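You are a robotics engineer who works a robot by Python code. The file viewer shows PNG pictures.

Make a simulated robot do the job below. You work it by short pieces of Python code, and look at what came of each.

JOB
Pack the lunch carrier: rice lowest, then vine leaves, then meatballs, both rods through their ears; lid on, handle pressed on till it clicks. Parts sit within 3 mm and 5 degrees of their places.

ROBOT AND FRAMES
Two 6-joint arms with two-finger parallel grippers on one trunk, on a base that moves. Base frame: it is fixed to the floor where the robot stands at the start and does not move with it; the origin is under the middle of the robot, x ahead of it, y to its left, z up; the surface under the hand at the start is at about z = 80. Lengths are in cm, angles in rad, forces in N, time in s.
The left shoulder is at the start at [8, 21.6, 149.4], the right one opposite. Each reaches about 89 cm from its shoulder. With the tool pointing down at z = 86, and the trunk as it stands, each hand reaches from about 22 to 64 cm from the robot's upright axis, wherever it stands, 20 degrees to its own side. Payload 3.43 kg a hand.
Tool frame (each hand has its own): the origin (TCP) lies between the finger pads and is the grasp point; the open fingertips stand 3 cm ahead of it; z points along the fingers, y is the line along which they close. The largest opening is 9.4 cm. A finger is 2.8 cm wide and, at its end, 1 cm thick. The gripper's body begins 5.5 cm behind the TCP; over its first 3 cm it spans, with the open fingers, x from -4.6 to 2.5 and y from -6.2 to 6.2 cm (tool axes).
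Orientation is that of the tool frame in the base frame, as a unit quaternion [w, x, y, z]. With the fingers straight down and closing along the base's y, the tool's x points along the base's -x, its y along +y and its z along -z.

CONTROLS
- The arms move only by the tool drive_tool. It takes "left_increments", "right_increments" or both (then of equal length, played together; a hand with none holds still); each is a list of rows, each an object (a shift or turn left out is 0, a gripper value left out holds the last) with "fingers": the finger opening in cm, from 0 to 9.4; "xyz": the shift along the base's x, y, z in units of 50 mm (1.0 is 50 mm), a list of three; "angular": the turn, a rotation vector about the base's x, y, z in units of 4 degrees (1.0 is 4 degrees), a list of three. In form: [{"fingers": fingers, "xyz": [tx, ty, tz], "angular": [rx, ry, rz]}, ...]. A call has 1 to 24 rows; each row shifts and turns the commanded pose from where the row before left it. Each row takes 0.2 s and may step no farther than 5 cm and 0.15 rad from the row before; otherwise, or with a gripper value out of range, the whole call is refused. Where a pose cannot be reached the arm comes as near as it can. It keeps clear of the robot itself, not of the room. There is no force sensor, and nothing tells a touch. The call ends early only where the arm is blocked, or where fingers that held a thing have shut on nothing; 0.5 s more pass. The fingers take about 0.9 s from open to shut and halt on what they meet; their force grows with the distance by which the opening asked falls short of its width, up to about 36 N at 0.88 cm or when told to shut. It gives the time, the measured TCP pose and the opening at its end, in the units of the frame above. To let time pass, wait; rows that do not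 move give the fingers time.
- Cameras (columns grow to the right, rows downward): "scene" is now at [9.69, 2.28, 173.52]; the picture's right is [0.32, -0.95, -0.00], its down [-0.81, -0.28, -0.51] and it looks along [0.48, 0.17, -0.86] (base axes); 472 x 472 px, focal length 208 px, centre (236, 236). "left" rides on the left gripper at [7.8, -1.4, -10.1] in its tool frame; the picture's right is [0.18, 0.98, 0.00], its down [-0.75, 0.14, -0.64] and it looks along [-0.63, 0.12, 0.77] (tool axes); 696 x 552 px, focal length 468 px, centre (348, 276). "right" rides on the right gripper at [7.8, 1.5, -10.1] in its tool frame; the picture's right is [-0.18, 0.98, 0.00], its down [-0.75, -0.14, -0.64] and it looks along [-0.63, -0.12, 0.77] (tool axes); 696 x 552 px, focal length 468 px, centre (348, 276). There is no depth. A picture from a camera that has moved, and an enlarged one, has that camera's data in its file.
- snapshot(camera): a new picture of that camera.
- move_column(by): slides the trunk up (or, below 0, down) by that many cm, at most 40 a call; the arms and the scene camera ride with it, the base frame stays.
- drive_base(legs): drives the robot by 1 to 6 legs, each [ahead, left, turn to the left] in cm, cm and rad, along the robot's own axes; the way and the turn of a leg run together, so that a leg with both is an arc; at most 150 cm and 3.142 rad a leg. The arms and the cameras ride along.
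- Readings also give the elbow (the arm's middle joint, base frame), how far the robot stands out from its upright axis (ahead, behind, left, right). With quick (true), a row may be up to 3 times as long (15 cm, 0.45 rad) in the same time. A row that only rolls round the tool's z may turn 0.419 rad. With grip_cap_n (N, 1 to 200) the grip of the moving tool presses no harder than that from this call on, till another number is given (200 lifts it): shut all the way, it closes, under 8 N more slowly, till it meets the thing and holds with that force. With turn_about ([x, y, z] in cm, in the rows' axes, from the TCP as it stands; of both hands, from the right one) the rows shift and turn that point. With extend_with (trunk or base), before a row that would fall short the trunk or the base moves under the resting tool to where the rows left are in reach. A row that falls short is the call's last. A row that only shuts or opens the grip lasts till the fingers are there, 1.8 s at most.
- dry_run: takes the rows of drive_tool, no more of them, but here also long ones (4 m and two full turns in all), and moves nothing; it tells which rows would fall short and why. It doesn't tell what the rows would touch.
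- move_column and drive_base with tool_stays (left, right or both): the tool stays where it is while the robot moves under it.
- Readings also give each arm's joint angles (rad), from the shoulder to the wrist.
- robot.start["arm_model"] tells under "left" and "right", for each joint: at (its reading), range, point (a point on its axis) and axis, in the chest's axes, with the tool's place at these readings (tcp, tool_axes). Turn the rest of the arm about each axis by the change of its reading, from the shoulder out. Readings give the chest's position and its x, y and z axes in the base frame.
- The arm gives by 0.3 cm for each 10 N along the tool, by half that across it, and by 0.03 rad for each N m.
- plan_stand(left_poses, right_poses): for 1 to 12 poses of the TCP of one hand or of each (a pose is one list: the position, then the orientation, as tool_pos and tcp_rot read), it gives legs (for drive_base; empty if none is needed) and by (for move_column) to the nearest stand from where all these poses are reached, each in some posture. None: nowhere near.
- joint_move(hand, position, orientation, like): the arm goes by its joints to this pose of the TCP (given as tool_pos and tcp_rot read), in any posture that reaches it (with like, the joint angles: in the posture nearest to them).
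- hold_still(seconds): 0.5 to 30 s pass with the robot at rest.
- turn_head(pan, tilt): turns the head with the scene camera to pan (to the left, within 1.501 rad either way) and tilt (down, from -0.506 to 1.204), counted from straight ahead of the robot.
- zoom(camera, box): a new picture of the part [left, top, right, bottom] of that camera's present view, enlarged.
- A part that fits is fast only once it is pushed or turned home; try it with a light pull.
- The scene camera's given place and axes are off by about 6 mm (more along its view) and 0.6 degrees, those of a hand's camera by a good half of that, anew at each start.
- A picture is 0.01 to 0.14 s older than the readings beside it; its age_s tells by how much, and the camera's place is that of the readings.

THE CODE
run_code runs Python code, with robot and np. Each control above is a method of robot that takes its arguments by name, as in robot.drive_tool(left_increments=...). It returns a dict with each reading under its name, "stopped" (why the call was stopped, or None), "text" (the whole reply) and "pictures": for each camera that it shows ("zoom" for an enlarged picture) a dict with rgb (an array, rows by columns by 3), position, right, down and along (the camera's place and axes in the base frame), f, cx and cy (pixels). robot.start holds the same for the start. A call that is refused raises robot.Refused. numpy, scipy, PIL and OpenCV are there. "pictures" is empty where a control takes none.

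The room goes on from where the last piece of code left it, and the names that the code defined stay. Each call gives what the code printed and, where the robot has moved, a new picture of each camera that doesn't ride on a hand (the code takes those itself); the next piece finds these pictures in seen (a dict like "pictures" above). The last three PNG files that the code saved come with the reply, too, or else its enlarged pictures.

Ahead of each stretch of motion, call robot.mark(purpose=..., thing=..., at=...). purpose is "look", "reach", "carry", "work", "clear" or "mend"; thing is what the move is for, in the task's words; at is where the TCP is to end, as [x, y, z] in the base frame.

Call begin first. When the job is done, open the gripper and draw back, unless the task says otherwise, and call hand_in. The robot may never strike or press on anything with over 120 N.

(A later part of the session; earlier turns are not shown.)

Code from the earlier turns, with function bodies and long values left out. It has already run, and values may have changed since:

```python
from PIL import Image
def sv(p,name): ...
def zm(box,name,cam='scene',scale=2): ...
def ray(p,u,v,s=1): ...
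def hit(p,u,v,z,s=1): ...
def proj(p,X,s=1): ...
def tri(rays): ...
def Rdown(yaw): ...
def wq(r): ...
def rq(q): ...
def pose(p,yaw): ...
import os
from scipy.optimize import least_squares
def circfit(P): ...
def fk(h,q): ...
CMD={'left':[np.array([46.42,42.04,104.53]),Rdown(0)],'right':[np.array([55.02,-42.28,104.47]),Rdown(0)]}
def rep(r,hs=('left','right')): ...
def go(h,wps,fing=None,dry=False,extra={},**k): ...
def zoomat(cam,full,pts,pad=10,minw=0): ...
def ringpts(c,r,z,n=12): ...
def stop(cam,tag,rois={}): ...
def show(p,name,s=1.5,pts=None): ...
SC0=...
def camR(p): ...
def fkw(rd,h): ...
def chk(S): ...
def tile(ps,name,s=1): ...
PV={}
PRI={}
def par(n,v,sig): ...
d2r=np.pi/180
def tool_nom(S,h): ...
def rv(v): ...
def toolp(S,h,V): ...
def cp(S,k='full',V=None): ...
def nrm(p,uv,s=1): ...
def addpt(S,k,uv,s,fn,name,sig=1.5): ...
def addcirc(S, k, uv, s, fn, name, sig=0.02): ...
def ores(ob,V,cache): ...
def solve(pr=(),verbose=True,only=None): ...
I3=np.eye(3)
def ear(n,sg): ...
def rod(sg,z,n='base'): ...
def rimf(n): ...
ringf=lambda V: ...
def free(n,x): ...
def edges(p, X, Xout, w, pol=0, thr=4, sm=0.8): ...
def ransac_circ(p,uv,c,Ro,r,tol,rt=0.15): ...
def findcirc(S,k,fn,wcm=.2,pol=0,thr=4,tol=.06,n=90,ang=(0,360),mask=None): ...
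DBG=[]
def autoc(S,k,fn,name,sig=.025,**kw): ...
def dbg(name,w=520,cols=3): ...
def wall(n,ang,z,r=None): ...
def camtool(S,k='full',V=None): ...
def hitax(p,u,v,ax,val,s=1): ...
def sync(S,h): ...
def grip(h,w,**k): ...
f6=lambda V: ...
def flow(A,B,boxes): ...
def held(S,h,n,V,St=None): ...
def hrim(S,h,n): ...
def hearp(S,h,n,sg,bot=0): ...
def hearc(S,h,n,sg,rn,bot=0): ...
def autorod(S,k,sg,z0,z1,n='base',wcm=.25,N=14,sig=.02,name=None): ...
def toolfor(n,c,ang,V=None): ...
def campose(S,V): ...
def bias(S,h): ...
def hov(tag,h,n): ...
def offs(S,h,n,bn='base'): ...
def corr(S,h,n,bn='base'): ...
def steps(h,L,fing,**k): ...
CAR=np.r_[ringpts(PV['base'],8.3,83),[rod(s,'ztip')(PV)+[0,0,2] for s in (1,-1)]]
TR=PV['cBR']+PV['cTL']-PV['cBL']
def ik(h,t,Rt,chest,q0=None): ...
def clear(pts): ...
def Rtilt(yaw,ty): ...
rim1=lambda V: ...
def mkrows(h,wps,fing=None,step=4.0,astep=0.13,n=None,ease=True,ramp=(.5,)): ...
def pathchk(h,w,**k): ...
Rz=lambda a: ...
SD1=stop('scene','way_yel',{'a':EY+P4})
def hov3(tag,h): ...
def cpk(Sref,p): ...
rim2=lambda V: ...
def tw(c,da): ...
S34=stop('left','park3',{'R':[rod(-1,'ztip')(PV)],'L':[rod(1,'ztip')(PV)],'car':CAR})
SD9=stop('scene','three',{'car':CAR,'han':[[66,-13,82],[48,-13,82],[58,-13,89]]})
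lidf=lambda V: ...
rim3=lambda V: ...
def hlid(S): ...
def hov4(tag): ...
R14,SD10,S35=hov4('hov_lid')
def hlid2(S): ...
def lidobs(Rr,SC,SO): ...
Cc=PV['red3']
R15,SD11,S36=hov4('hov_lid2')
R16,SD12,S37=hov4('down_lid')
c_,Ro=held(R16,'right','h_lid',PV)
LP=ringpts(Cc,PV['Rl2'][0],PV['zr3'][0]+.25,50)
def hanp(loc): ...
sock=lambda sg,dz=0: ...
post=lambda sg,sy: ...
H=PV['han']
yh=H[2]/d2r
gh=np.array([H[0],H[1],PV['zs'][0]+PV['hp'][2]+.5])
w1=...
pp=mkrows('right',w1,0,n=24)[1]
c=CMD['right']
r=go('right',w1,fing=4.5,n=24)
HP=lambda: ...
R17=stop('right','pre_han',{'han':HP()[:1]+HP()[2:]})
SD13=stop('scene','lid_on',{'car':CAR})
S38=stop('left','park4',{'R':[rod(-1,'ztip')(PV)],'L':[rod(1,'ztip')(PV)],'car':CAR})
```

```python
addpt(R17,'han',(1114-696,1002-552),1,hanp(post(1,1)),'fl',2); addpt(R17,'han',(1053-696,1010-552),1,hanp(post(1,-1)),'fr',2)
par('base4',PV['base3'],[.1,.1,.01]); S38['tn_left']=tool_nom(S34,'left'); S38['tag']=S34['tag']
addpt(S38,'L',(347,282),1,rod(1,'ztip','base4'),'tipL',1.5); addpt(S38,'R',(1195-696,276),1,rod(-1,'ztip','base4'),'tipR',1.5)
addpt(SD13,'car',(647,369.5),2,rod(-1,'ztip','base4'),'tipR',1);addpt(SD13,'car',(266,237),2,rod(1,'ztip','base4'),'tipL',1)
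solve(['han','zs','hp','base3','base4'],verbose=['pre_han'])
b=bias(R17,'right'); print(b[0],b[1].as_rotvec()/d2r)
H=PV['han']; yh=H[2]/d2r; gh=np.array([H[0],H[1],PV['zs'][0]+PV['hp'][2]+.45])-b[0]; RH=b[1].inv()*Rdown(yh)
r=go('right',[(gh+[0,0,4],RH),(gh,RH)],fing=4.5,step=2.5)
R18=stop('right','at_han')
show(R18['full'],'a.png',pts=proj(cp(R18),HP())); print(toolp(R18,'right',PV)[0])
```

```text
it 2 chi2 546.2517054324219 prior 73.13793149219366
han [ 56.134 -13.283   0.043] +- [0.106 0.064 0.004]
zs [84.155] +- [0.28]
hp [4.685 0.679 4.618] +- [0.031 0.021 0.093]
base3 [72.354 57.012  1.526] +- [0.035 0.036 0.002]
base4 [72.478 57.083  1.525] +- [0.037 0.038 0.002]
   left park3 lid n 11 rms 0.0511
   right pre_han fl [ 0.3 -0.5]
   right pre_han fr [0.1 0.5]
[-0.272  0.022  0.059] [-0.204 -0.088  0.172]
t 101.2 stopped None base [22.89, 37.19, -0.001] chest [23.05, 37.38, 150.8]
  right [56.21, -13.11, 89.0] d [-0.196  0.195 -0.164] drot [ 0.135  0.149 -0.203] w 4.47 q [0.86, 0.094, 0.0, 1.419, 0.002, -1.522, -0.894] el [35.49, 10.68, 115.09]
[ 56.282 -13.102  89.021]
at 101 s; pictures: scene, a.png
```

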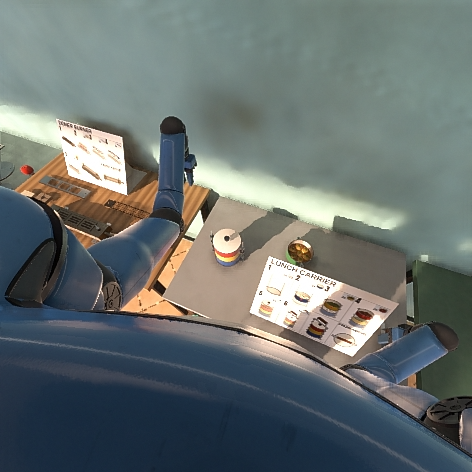

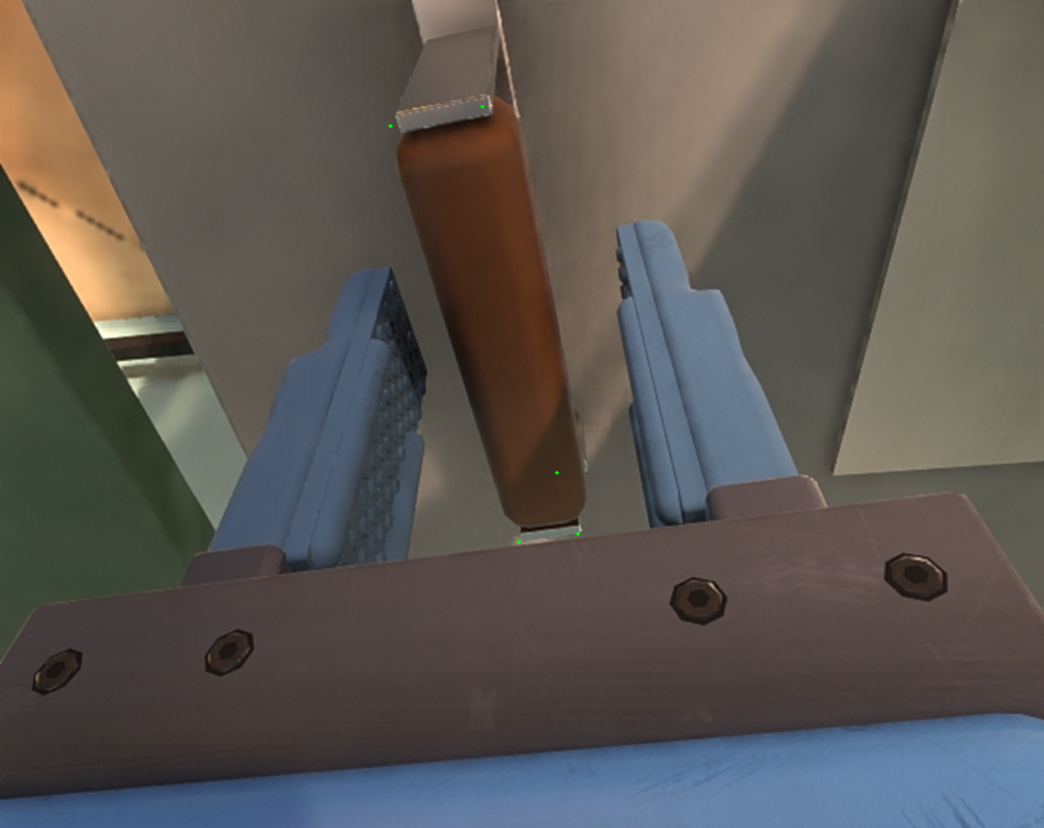

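```python
for n,uv in {'nl':(490,105),'nr':(399,123),'fl':(580,531),'fr':(522,538)}.items():
    addpt(R18,'full',uv,1.5,hanp(post(1 if n[0]=='f' else -1,1 if n[1]=='l' else -1)),n,1.5)
r=robot.drive_tool(right_increments=[{'xyz':[0,-.02,0],'fingers':0},{'fingers':0}]); CMD['right'][0]=CMD['right'][0]+[0,-.1,0]; rep(r,('right',))
R19=stop('right','grip_han')
assert 1.3<r['right_width']<2.4
robot.mark(purpose='carry',thing='handle',at=[72.4,57.05,106])
c=CMD['right']
r=go('right',[(c[0]+[0,0,2],c[1]),(c[0]+[1.5,-.4,8],c[1])],fing=0,step=2.5,ramp=(.35,))
R20=stop('right','lift_han',{})
R20['n']=zm([240,0,366,100],'b.png','right',1.5); R20['f']=zm([304,290,430,390],'c.png','right',1.5)
BH=[(255,40,345,115),(335,330,395,362)]
print(flow(R19['full'],R20['full'],BH)); tile([R19['full'],R20['full']],'a.png')
```

```text
t 102.3 stopped None base [22.89, 37.2, -0.001] chest [22.97, 37.44, 150.8]
  right [56.08, -13.27, 89.25] d [-0.326  0.135  0.086] drot [-0.094  0.144 -0.203] w 1.92 q [0.864, 0.096, 0.0, 1.426, 0.0, -1.527, -0.895] el [35.49, 10.68, 115.09]
t 103.7 stopped None base [22.9, 37.19, -0.001] chest [23.07, 37.36, 150.8]
  right [57.73, -13.72, 97.3] d [-0.176  0.085  0.136] drot [ 0.25   0.151 -0.203] w 1.92 q [0.841, 0.126, 0.0, 1.641, 0.0, -1.773, -0.874] el [36.72, 9.95, 115.59]
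[[0.14, -0.03, 0.95], [-0.03, -0.02, 0.96]]
at 104 s; pictures: scene, b.png, c.png, a.png
```

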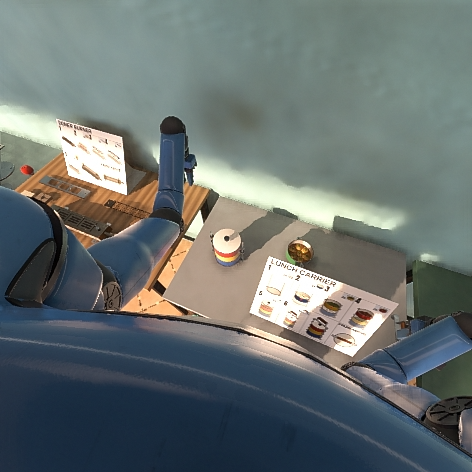

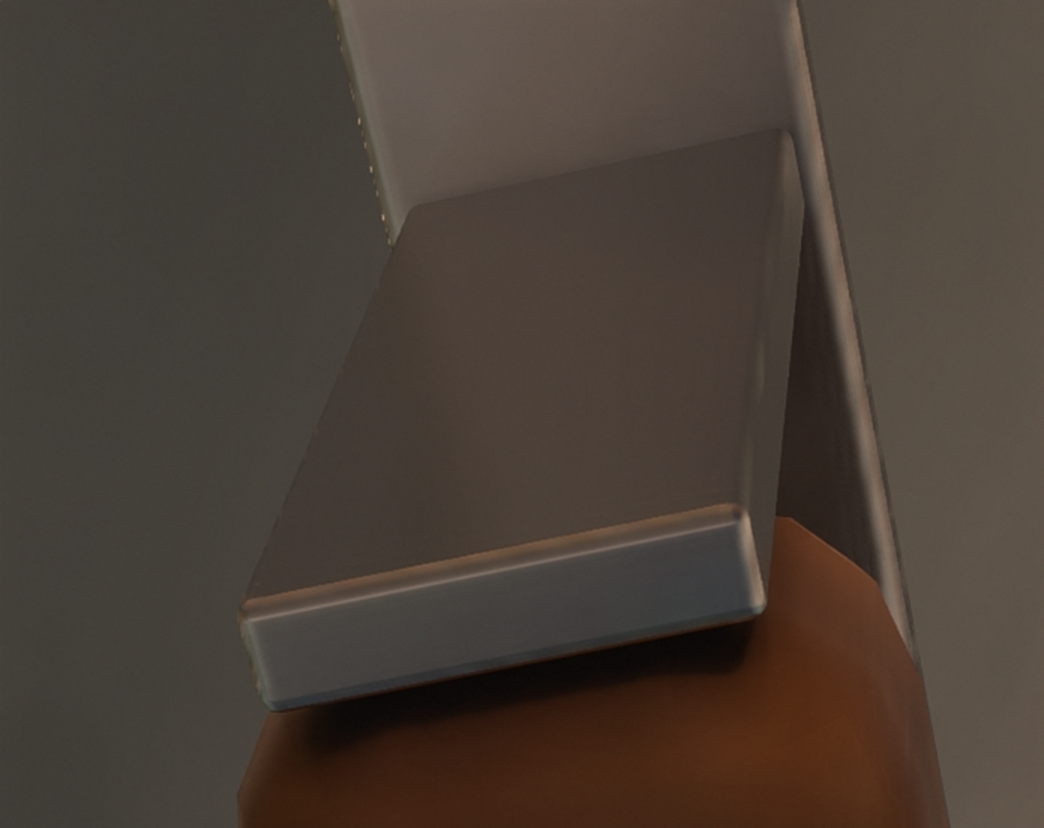

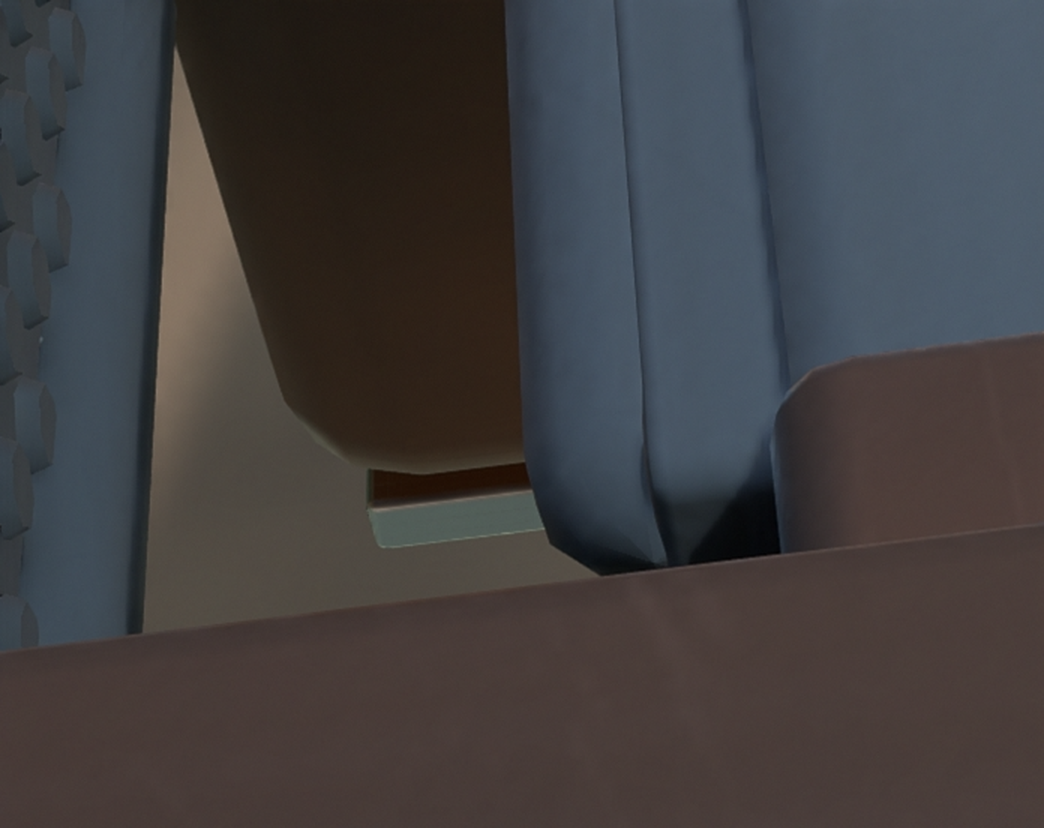

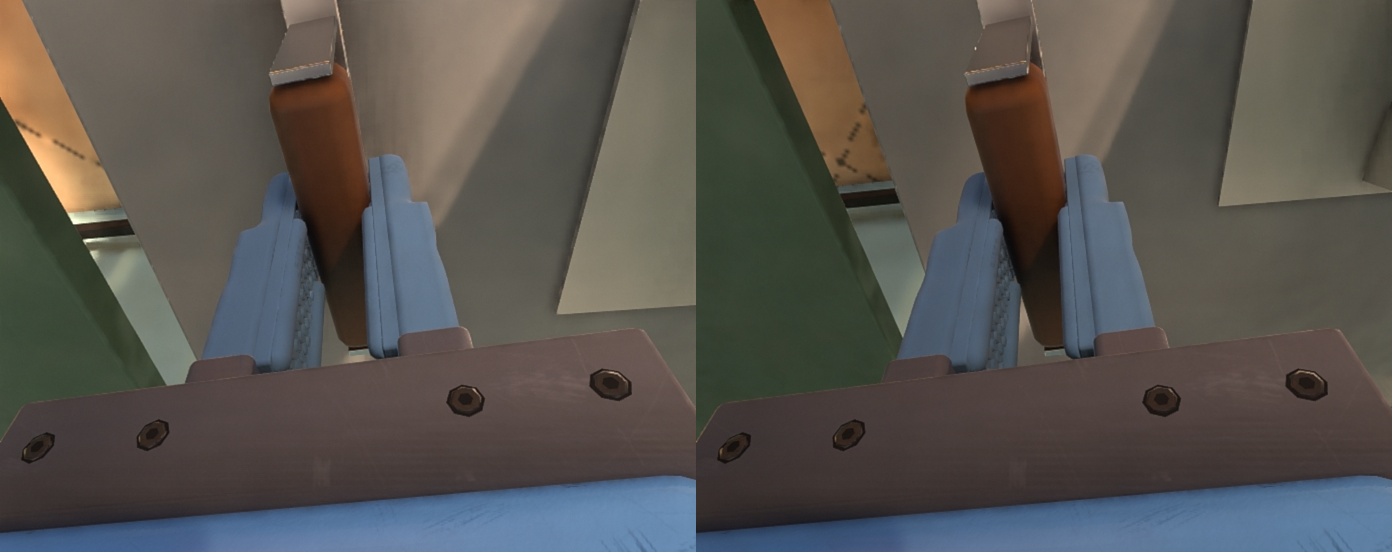

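```python
par('h_han',[0,0,5.05,0,0,0],[1,1,1,.015,.015,.015]); par('sh',2.05,.2); par('rs',.85,.2)
def hh(S,loc,n='h_han'):
    def f(V):
        c,Ro=held(S,'right',n,V); return c+Ro@loc(V)
    return f
addpt(R20,'n',(252,658),1.5,hh(R20,post(1,1)),'nl',3); addpt(R20,'n',(756,558),1.5,hh(R20,post(1,-1)),'nr',3); addpt(R20,'f',(374,527),1.5,hh(R20,post(-1,1)),'fl',3)
par('pb',[.14,0],[.02,.08])
for uv,sy in (((408,207),1),((790,128),-1)):
    addpt(R20,'n',uv,1.5,hh(R20,lambda V,sy=sy:np.array([V['hp'][0]+V['pb'][0],sy*V['hp'][1],V['pb'][1]])),'nb',4)
S38['tag']='park4'
PRI['base4']=(PV['base3'].copy(),np.array([.05,.05,.005]))
solve(['han','zs','hp','h_han','pb','base4','ztip'],verbose=['lift_han','at_han'])
B=PV['base4']; tg,Rg=toolfor('h_han',[B[0],B[1],PV['ztip'][0]+2.05+1.3],B[2]+np.pi); print(tg,(Rg*Rdown(0).inv()).as_rotvec()/d2r)
b=bias(R14,'right'); print(b[0],b[1].as_rotvec()/d2r); tc,Rc=tg-b[0],b[1].inv()*Rg
w=[([68,-15,103],Rdown(yh+3)),([79,-7,106.5],Rdown(16)),([82,22,108.5],Rdown(50)),(tc+[3,-9,.8],Rz(-7)*Rc),(tc,Rc)]
pathchk('right',w,n=24,ramp=(.35,.75)); go('right',w,fing=0,n=24,dry=True,ramp=(.35,.75))
pp=mkrows('right',w,0,n=24,ramp=(.35,.75))[1]; print(np.linalg.norm(np.diff(pp,axis=0),axis=1).max(), np.linalg.norm(pp[:,:2]-TR[:2],axis=1).round(1))
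```

```text
it 2 chi2 551.3985021741166 prior 74.86930666012813
han [ 56.176 -13.265   0.04 ] +- [0.067 0.051 0.003]
zs [84.12] +- [0.235]
hp [4.69  0.687 4.566] +- [0.028 0.007 0.084]
h_han [ 0.088 -0.009  5.145 -0.006 -0.001  0.002] +- [0.068 0.042 0.234 0.004 0.005 0.002]
pb [0.134 0.027] +- [0.019 0.075]
base4 [72.392 57.032  1.526] +- [0.04  0.038 0.002]
ztip [99.982] +- [0.203]
   left park3 lid n 11 rms 0.0512
   right at_han nl [ 0.2 -0.3]
   right at_han nr [-0.7  0.5]
   right at_han fl [ 0.5 -0.3]
   right at_han fr [-0.4  0.3]
   right lift_han nl [0.3 0.1]
   right lift_han nr [-0.2 -0.1]
   right lift_han fl [-0.1  0.1]
   right lift_han nb [0.3 0.2]
   right lift_han nb [-0.4 -0.3]
[ 72.357  57.128 108.477] [-0.32  -0.215 87.524]
[-0.141  0.153 -0.003] [-0.285 -0.116 -0.267]
24 [12.97, 12.84, 12.59, 12.33, 12.17, 12.08, 12.23, 12.28, 12.11, 11.92, 11.76, 11.67, 11.67, 11.75, 11.91, 12.16, 12.45, 12.83, 13.3, 13.87, 14.55, 15.35, 16.21, 17.1, 17.63]
24 every row is in reach
4.753437801243728 [11.2 11.1 11.1 11.7 13.  14.2 15.6 16.8 17.1 18.  19.7 22.  24.8 28.
 31.3 34.5 37.6 40.7 43.8 47.1 50.5 54.  57.5 60.2 61.4]
at 104 s; pictures: scene
```

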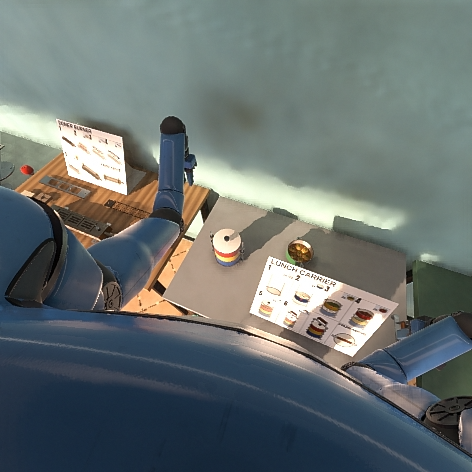

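```python
r=go('right',w,fing=0,n=24,ramp=(.35,.75))
def hov5(tag):
    TP=[rod(s,'ztip','base4')(PV) for s in (1,-1)]
    S=stop('right',tag); SC=stop('scene',tag,{'car':CAR+[0,0,6]}); SC['same']=SD1
    SO=stop('left',tag,{'R':[TP[1]],'L':[TP[0]+[0,0,.5]],'car':CAR})
    SO['tn_left']=toolp(S34,'left',PV)
    return S,SC,SO
def hpts(S,n='h_han'):
    c,Ro=held(S,'right',n,PV); L_=PV['L'][0]
    return np.vstack([ringpts([s*L_,0],PV['rs'][0],z,14) for s in (1,-1) for z in (0,-PV['sh'][0])]+[[post(a,b)(PV) for a in (1,-1) for b in (1,-1)]])@Ro.T+c
R21,SD14,S39=hov5('hov_han'); print(flow(R20['full'],R21['full'],BH))
TP=[rod(s,'ztip','base4')(PV) for s in (1,-1)]; X=np.r_[hpts(R21),TP]
show(S39['car'],'a.png',pts=proj(cp(S39,'car'),X)); show(SD14['car'],'b.png',2,pts=proj(cp(SD14,'car'),X)); tile([S39['L'],S39['R'],R21['full'],S39['full']],'c.png')
```

```text
t 108.9 stopped None base [22.89, 37.19, -0.001] chest [23.06, 37.41, 150.8]
  right [72.3, 57.04, 108.47] d [-0.198  0.065 -0.01 ] drot [-0.221 -0.261 -0.06 ] w 1.92 q [-0.782, 0.71, 0.0, 1.084, -0.007, -1.787, -0.745] el [49.65, 34.7, 125.85]
[[0.84, -0.09, 0.73], [0.98, -0.07, 0.76]]
at 109 s; pictures: scene, a.png, b.png, c.png
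```

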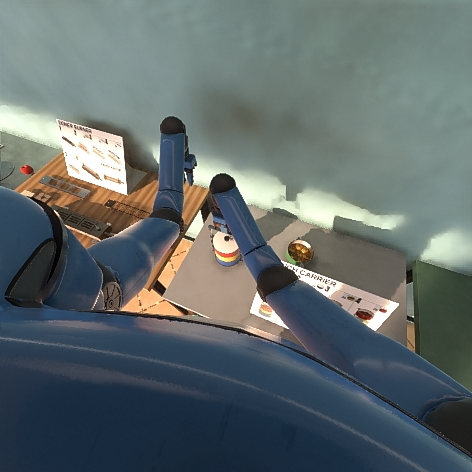

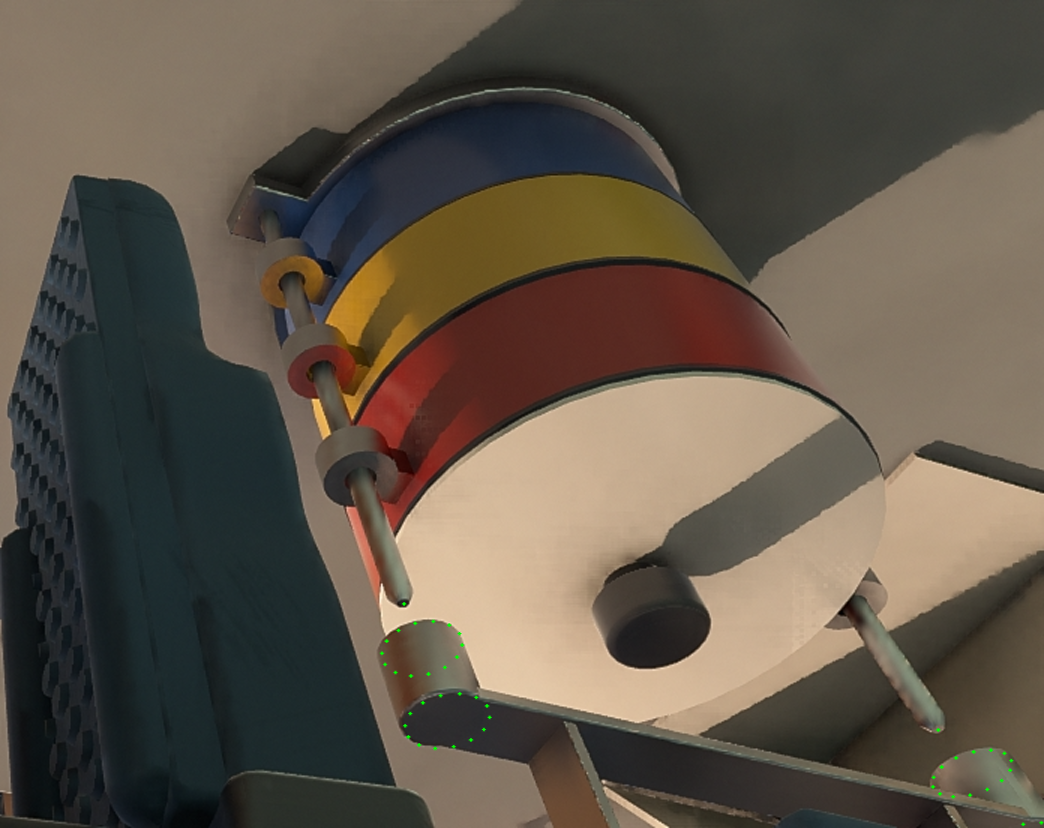

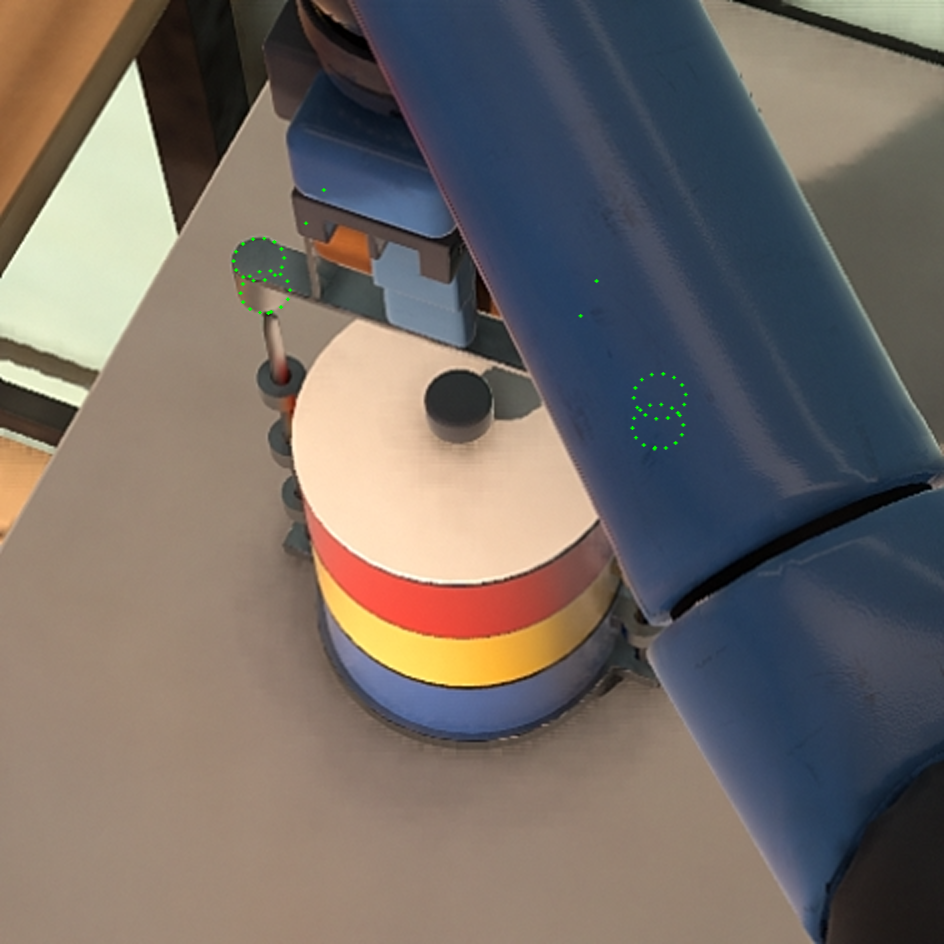

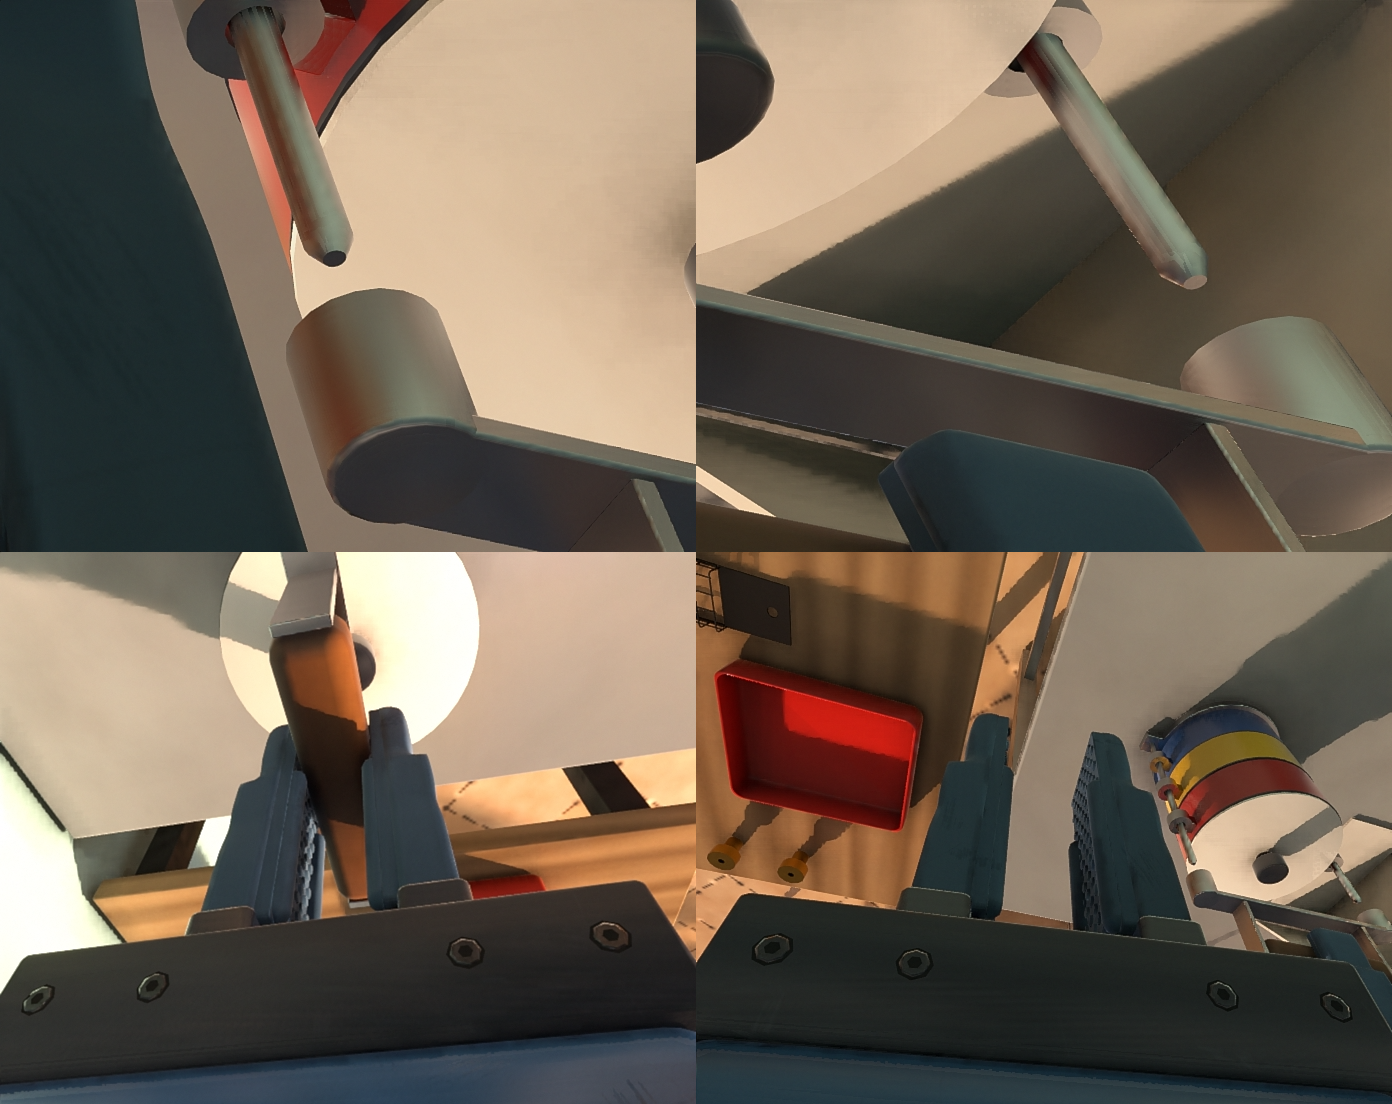

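```python
def hsock(S,sg,bot,n='h_han'):
    def f(V):
        c,Ro=held(S,'right',n,V); return c+Ro@[sg*V['L'][0],0,-V['sh'][0] if bot else -.05],Ro,V['rs'][0],0
    return f
addpt(S39,'L',(335,258),1,rod(1,'ztip','base4'),'tipL',1); addpt(S39,'R',(1195.5-696,282.5),1,rod(-1,'ztip','base4'),'tipR',1)
addcirc(S39,'L',[(286,352),(291,334),(305,316),(327,301),(352,291),(379,288),(403,291),(423,299),(437,313)],1,hsock(R21,-1,1),'sLb',.015)
addcirc(S39,'L',[(331,493),(343,509),(363,520),(388,523)],1,hsock(R21,-1,0),'sLt',.02)
addcirc(S39,'R',np.array([(1180,377),(1188,359),(1205,343),(1228,328),(1254,319),(1280,316),(1303,317),(1320,324)])-[696,0],1,hsock(R21,1,1),'sRb',.02)
addpt(SD14,'car',(259,260),2,hh(R21,sock(-1)),'sL',1.2); addpt(SD14,'car',(268.5,316),2,rod(1,'ztip','base4'),'tipL',1.2)
par('lid2',[*PV['red3'],96.5],1); lid2=lambda V:(V['lid2'],I3,V['Rl'][0],0)
autoc(R21,'full',lid2,'lid',pol=-1,wcm=.25,sig=.03); autoc(SD13,'car',lid2,'lid',pol=-1,wcm=.25,sig=.04); autoc(SD14,'car',lid2,'lid',pol=-1,wcm=.25,sig=.04,ang=(70,230)); DBG.clear()
solve(['h_han','sh','rs','base4','lid2','ztip'],verbose=['hov_han'])
def hoffs(S,n='h_han'):
    c,Ro=held(S,'right',n,PV)
    for sg in (1,-1): print('rod',-sg,hsock(S,sg,1,n)(PV)[0]-rod(-sg,'ztip','base4')(PV))
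    print('tilt',Ro[:2,2]/d2r,'top z',c[2])
hoffs(R21)
B=PV['base4']; tg,Rg=toolfor('h_han',[B[0],B[1],PV['ztip'][0]+PV['sh'][0]+.35],B[2]+np.pi); b=bias(R21,'right'); tc,Rc=tg-b[0],b[1].inv()*Rg; print(tc-CMD['right'][0],(Rc*CMD['right'][1].inv()).as_rotvec()/d2r)
```

```text
it 2 chi2 564.731564259054 prior 76.29661464884026
h_han [ 0.058 -0.012  5.182 -0.007 -0.002  0.   ] +- [0.042 0.036 0.202 0.003 0.002 0.002]
sh [2.044] +- [0.024]
rs [0.876] +- [0.009]
base4 [72.389 57.03   1.526] +- [0.033 0.032 0.002]
lid2 [72.298 57.087 96.524] +- [0.039 0.037 0.204]
ztip [99.966] +- [0.197]
   left park3 lid n 11 rms 0.0512
   left hov_han tipL [-0.2  0.2]
   left hov_han tipR [-0.1 -0.1]
   left hov_han sLb n 9 rms 0.0055
   left hov_han sLt n 4 rms 0.0059
   left hov_han sRb n 8 rms 0.0123
   scene hov_han sL [-0.7  0. ]
   scene hov_han tipL [ 0.4 -1.3]
   right hov_han lid n 46 rms 0.0076
   scene hov_han lid n 90 rms 0.0132
rod -1 [0.092 0.02  1.373]
rod 1 [0.027 0.023 1.408]
tilt [-0.119 -0.134] top z 103.40017471940416
[-0.044 -0.004 -1.04 ] [-0.135  0.12  -0.256]
at 109 s; pictures: none, as the robot has not moved
```

```python
r=go('right',[(tc,Rc),(tc+[0,0,-.85],Rc)],fing=0,step=.4,ease=False)
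R22,SD15,S40=hov5('in_han'); print(flow(R21['full'],R22['full'],BH)); hoffs(R22)
def ideal(z): 
    L_=PV['L'][0]; return np.vstack([ringpts(rod(s,'ztip','base4')(PV),PV['rs'][0],zz,14) for s in (1,-1) for zz in (z-.05,z-PV['sh'][0])])
X=ideal(held(R22,'right','h_han',PV)[0][2])
def tilep(L,name):
    ims=[]
    for p,uv in L:
        show(p,'t.png',1,pts=uv); ims.append({'rgb':np.array(Image.open('t.png'))})
    os.remove('t.png'); tile(ims,name)
tilep([(S40[k],proj(cpk(S39,S40[k]),X)) for k in 'LR'],'a.png'); show(SD15['car'],'b.png',2)
```

```text
t 110.4 stopped None base [22.9, 37.19, -0.001] chest [23.07, 37.37, 150.8]
  right [72.31, 57.22, 106.65] d [-0.144  0.249  0.06 ] drot [-0.242 -0.054  0.034] w 1.92 q [-0.784, 0.709, 0.0, 1.025, -0.003, -1.735, -0.742] el [49.65, 34.7, 125.85]
[[0.0, -0.06, 0.95], [0.04, -0.04, 0.95]]
rod -1 [-0.077  0.068 -0.497]
rod 1 [-0.117  0.07  -0.504]
tilt [0.289 0.017] top z 101.50914727302889
at 110 s; pictures: scene, a.png, b.png
```

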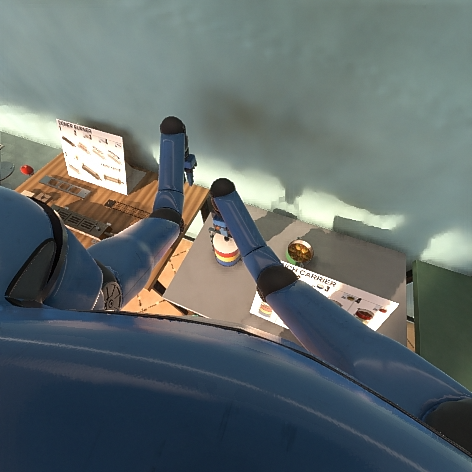

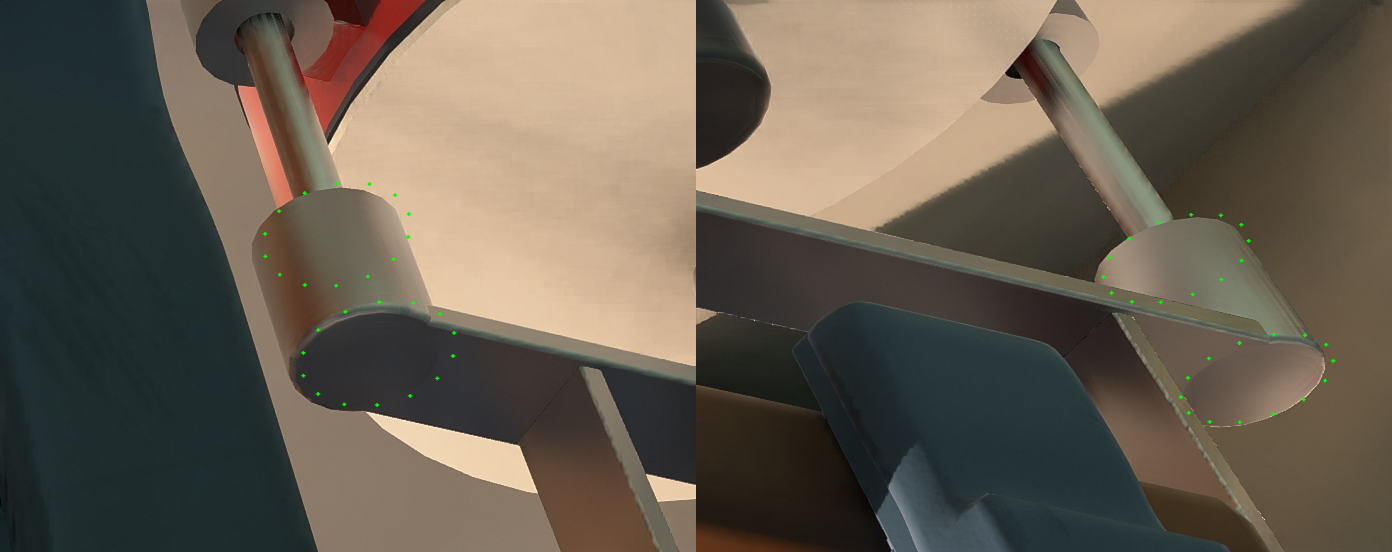

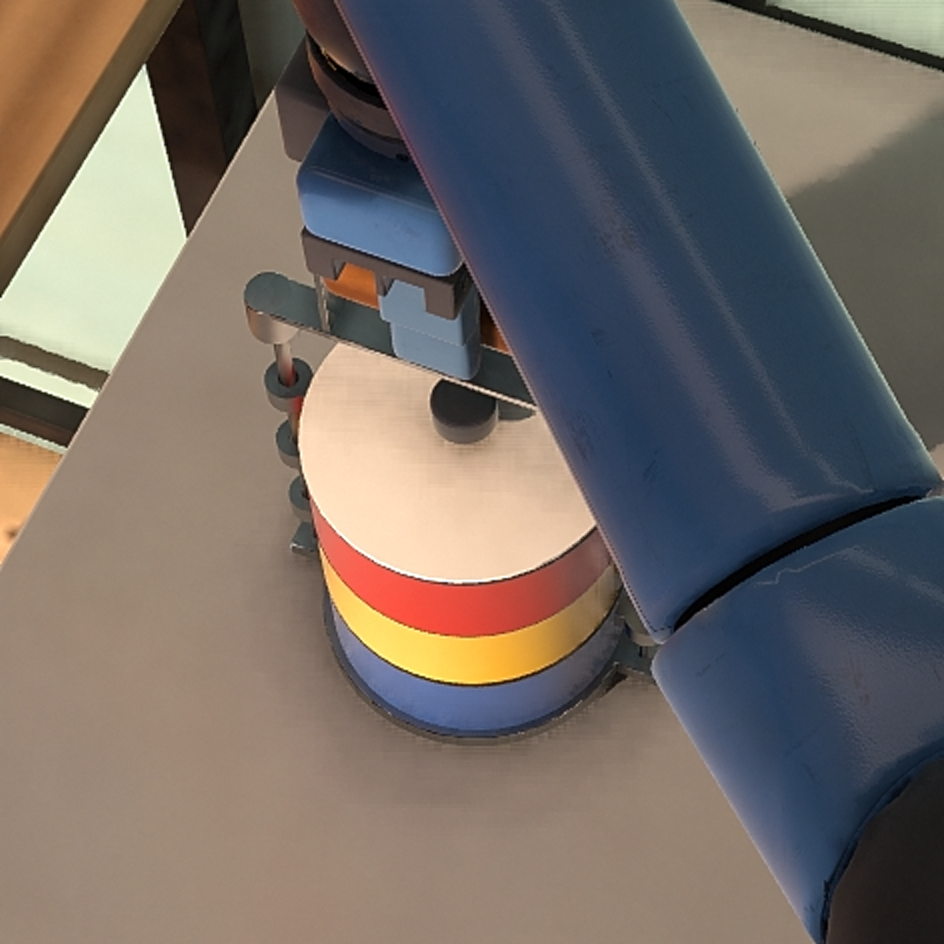

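```python
robot.mark(purpose='work',thing='handle',at=[72.4,57.05,105.3])
r=steps('right',[[.07,-.09,-.25],[0,0,-.35],[0,0,-.35],[0,0,-.3],[0,0,-.25],[0,0,-.2]],0)
R23,SD16,S41=hov5('press1'); print(flow(R22['full'],R23['full'],BH)); hoffs(R23); print(bias(R23,'right')[0])
X=ideal(held(R23,'right','h_han',PV)[0][2])
tilep([(S41[k],proj(cpk(S39,S41[k]),X)) for k in 'LR'],'a.png'); show(SD16['car'],'b.png',2)
```

```text
t 112.1 stopped None base [22.89, 37.19, -0.001] chest [22.65, 37.31, 150.72]
  right [72.29, 57.05, 105.77] d [-0.234  0.169  0.88 ] drot [-0.324 -0.133  0.034] w 1.92 q [-0.78, 0.714, 0.0, 0.984, -0.003, -1.698, -0.744] el [49.45, 34.63, 125.53]
[[-0.02, 0.03, 0.97], [-0.01, -0.01, 0.99]]
rod -1 [-0.109  0.013 -1.473]
rod 1 [-0.137  0.014 -1.47 ]
tilt [ 0.189 -0.018] top z 100.53860119682633
[-0.28   0.231  0.831]
at 112 s; pictures: scene, a.png, b.png
```

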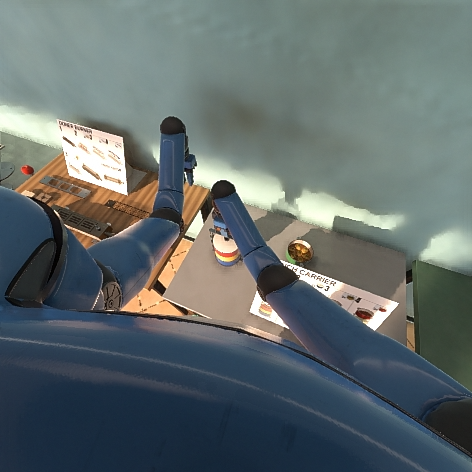

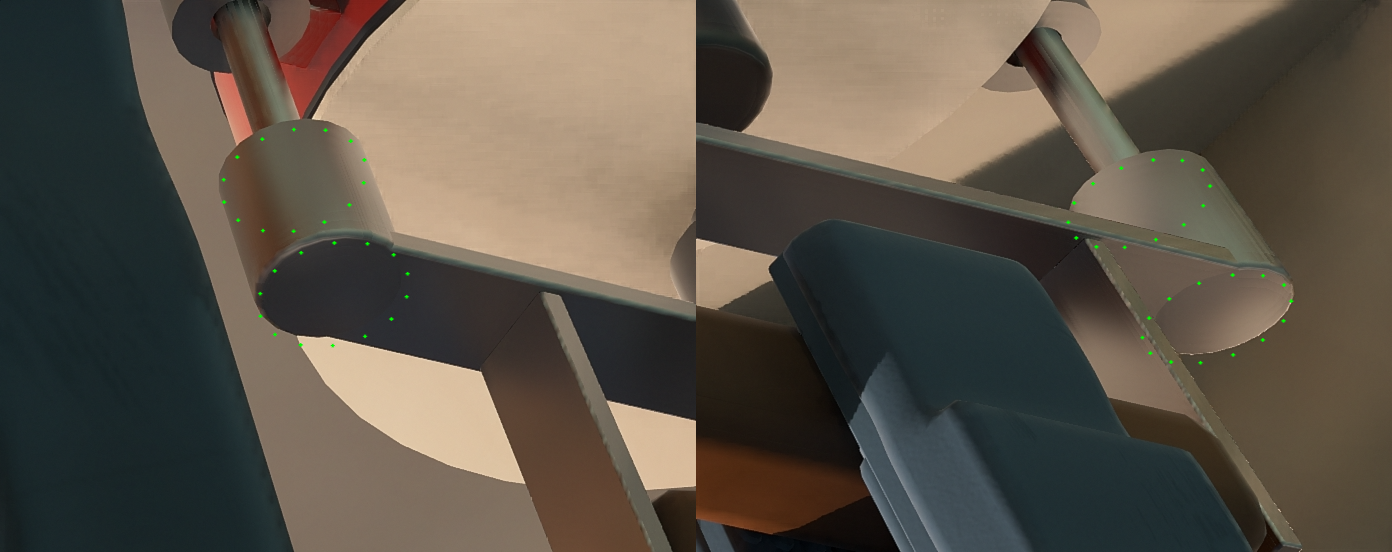

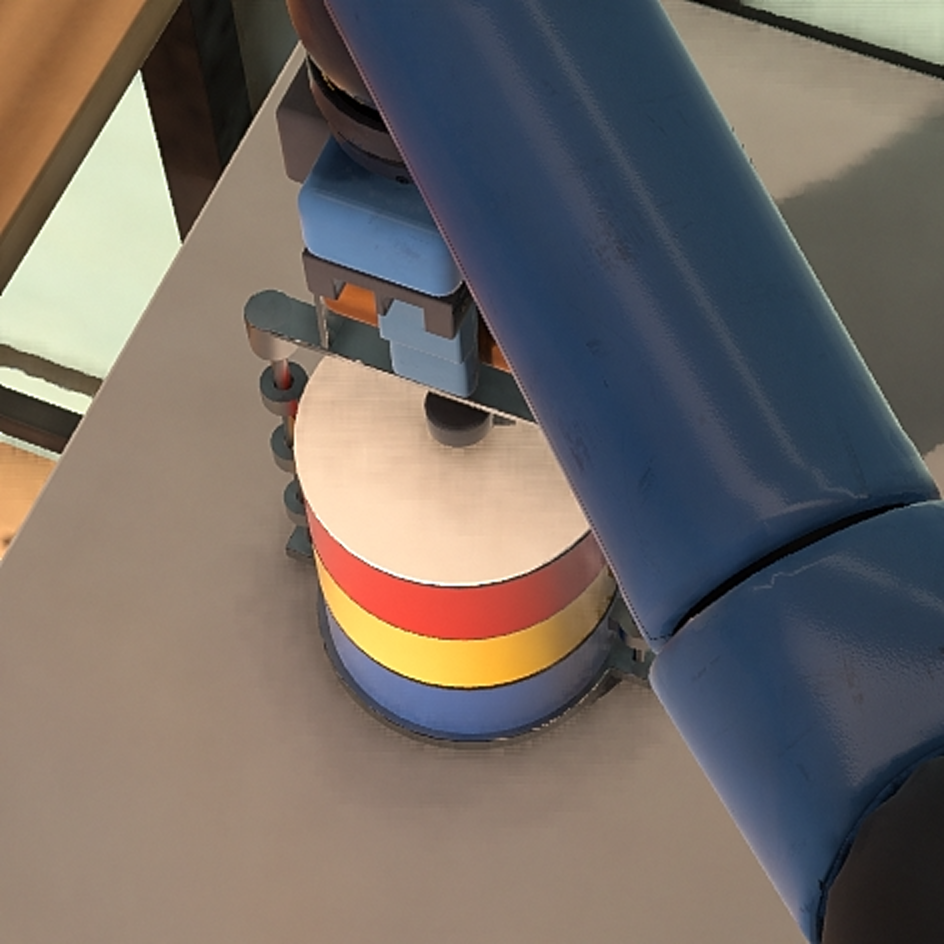

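```python
r=steps('right',[[0,0,-.2],[0,0,-.2],[0,0,-.1]],0)
R24,SD17,S42=hov5('press2'); print(flow(R23['full'],R24['full'],BH)); hoffs(R24); print(bias(R24,'right')[0])
def lidin(S):
    p=camtool(S); t,Rt=toolp(S,'right',PV)
    uv=findcirc(S,'full',lid2,wcm=.5,pol=-1,n=160,tol=.04); n=nrm(p,uv)@camR(p).T; o=p['position']
    f=lambda x:np.linalg.norm((o+n*((x[2]-o[2])/n[:,2])[:,None])[:,:2]-x[:2],axis=1)-PV['Rl'][0]
    s=least_squares(f,[0,0,9],loss='soft_l1',f_scale=.02); return s.x,len(uv),round(np.std(s.fun),4)
for S in (R21,R22,R23,R24): print(S['tag'],lidin(S))
tile([S41['L'],S41['R'],S42['L'],S42['R']],'a.png'); show(R24['full'],'b.png',1)
```

```text
t 112.7 stopped None base [22.89, 37.19, -0.001] chest [22.55, 37.21, 150.78]
  right [72.29, 57.05, 105.77] d [-0.234  0.169  1.38 ] drot [-0.324 -0.133  0.034] w 1.92 q [-0.78, 0.719, 0.0, 0.974, -0.003, -1.695, -0.745] el [49.68, 34.47, 125.89]
[[0.04, -0.02, 1.0], [0.03, -0.0, 1.0]]
rod -1 [-0.11  -0.003 -1.424]
rod 1 [-0.144 -0.002 -1.429]
tilt [0.209 0.01 ] top z 100.58333281004353
[-0.281  0.219  1.375]
hov_han (array([ 0.02 ,  0.213, 12.062]), 80, np.float64(0.0104))
in_han (array([ 0.058,  0.039, 10.204]), 80, np.float64(0.0104))
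press1 (array([-0.007,  0.091,  9.265]), 80, np.float64(0.009))
press2 (array([-0.006,  0.091,  9.264]), 79, np.float64(0.009))
at 113 s; pictures: scene, a.png, b.png
```

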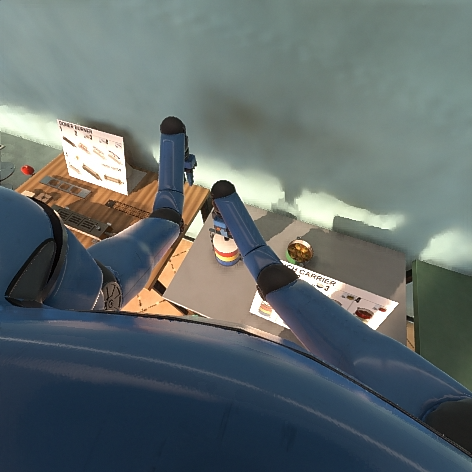

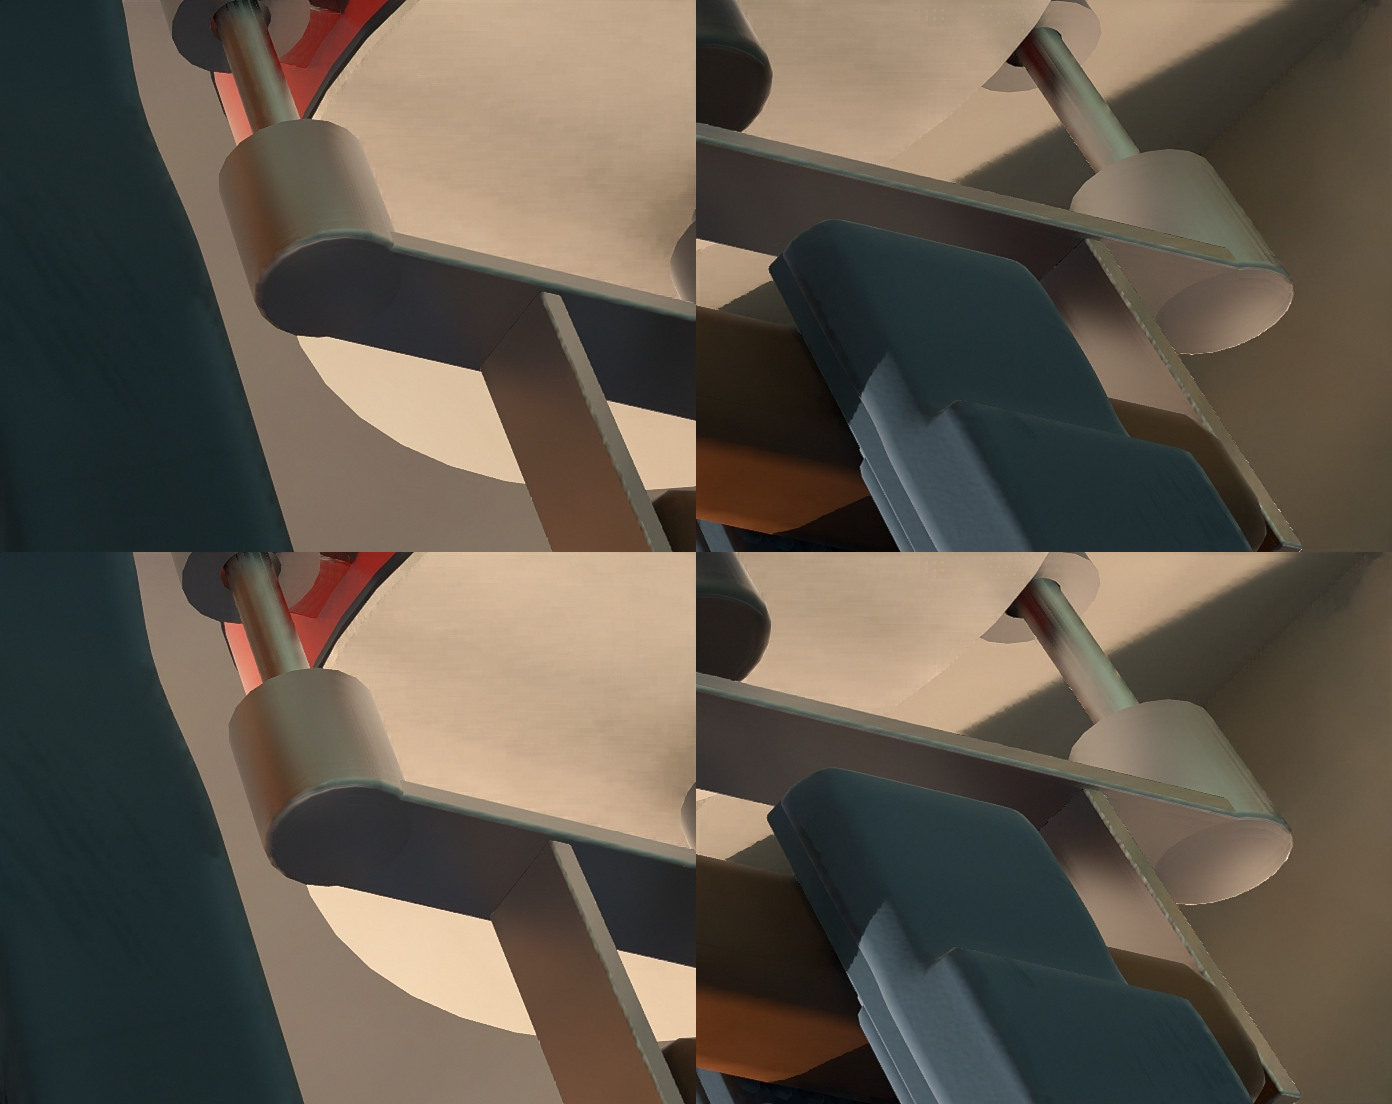

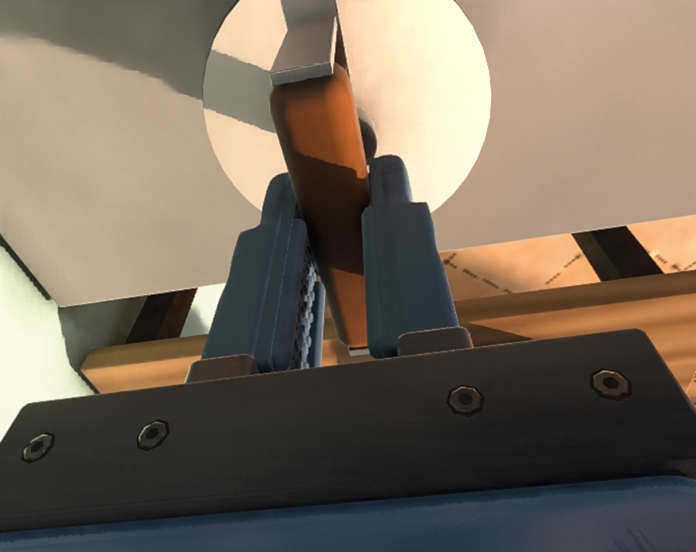

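```python
robot.mark(purpose='work',thing='handle',at=[72.3,57.05,106.3])
r=steps('right',[[0,0,.6],[0,0,.6],[0,0,.4],[0,0,.3],[0,0,.25],[0,0,.1]],0)
R25,SD18,S43=hov5('pull'); print(flow(R24['full'],R25['full'],BH)); hoffs(R25); print(bias(R25,'right')[0]); print(lidin(R25))
tile([S42['L'],S42['R'],S43['L'],S43['R']],'a.png'); tile([S42['car'],S43['car']],'b.png')
```

```text
t 115.0 stopped None base [22.89, 37.19, -0.001] chest [22.99, 37.45, 150.73]
  right [72.27, 57.01, 106.79] d [-0.254  0.129  0.15 ] drot [-0.241 -0.053 -0.128] w 1.92 q [-0.778, 0.703, 0.0, 1.037, -0.003, -1.742, -0.745] el [49.73, 34.64, 125.61]
[[-0.03, -0.05, 0.97], [0.04, -0.0, 0.99]]
rod -1 [-0.102 -0.151 -0.472]
rod 1 [-0.11  -0.151 -0.488]
tilt [0.334 0.049] top z 101.53021978155112
[-0.244  0.076  0.072]
(array([-0.123,  0.085, 10.253]), 81, np.float64(0.009))
at 115 s; pictures: scene, a.png, b.png
```

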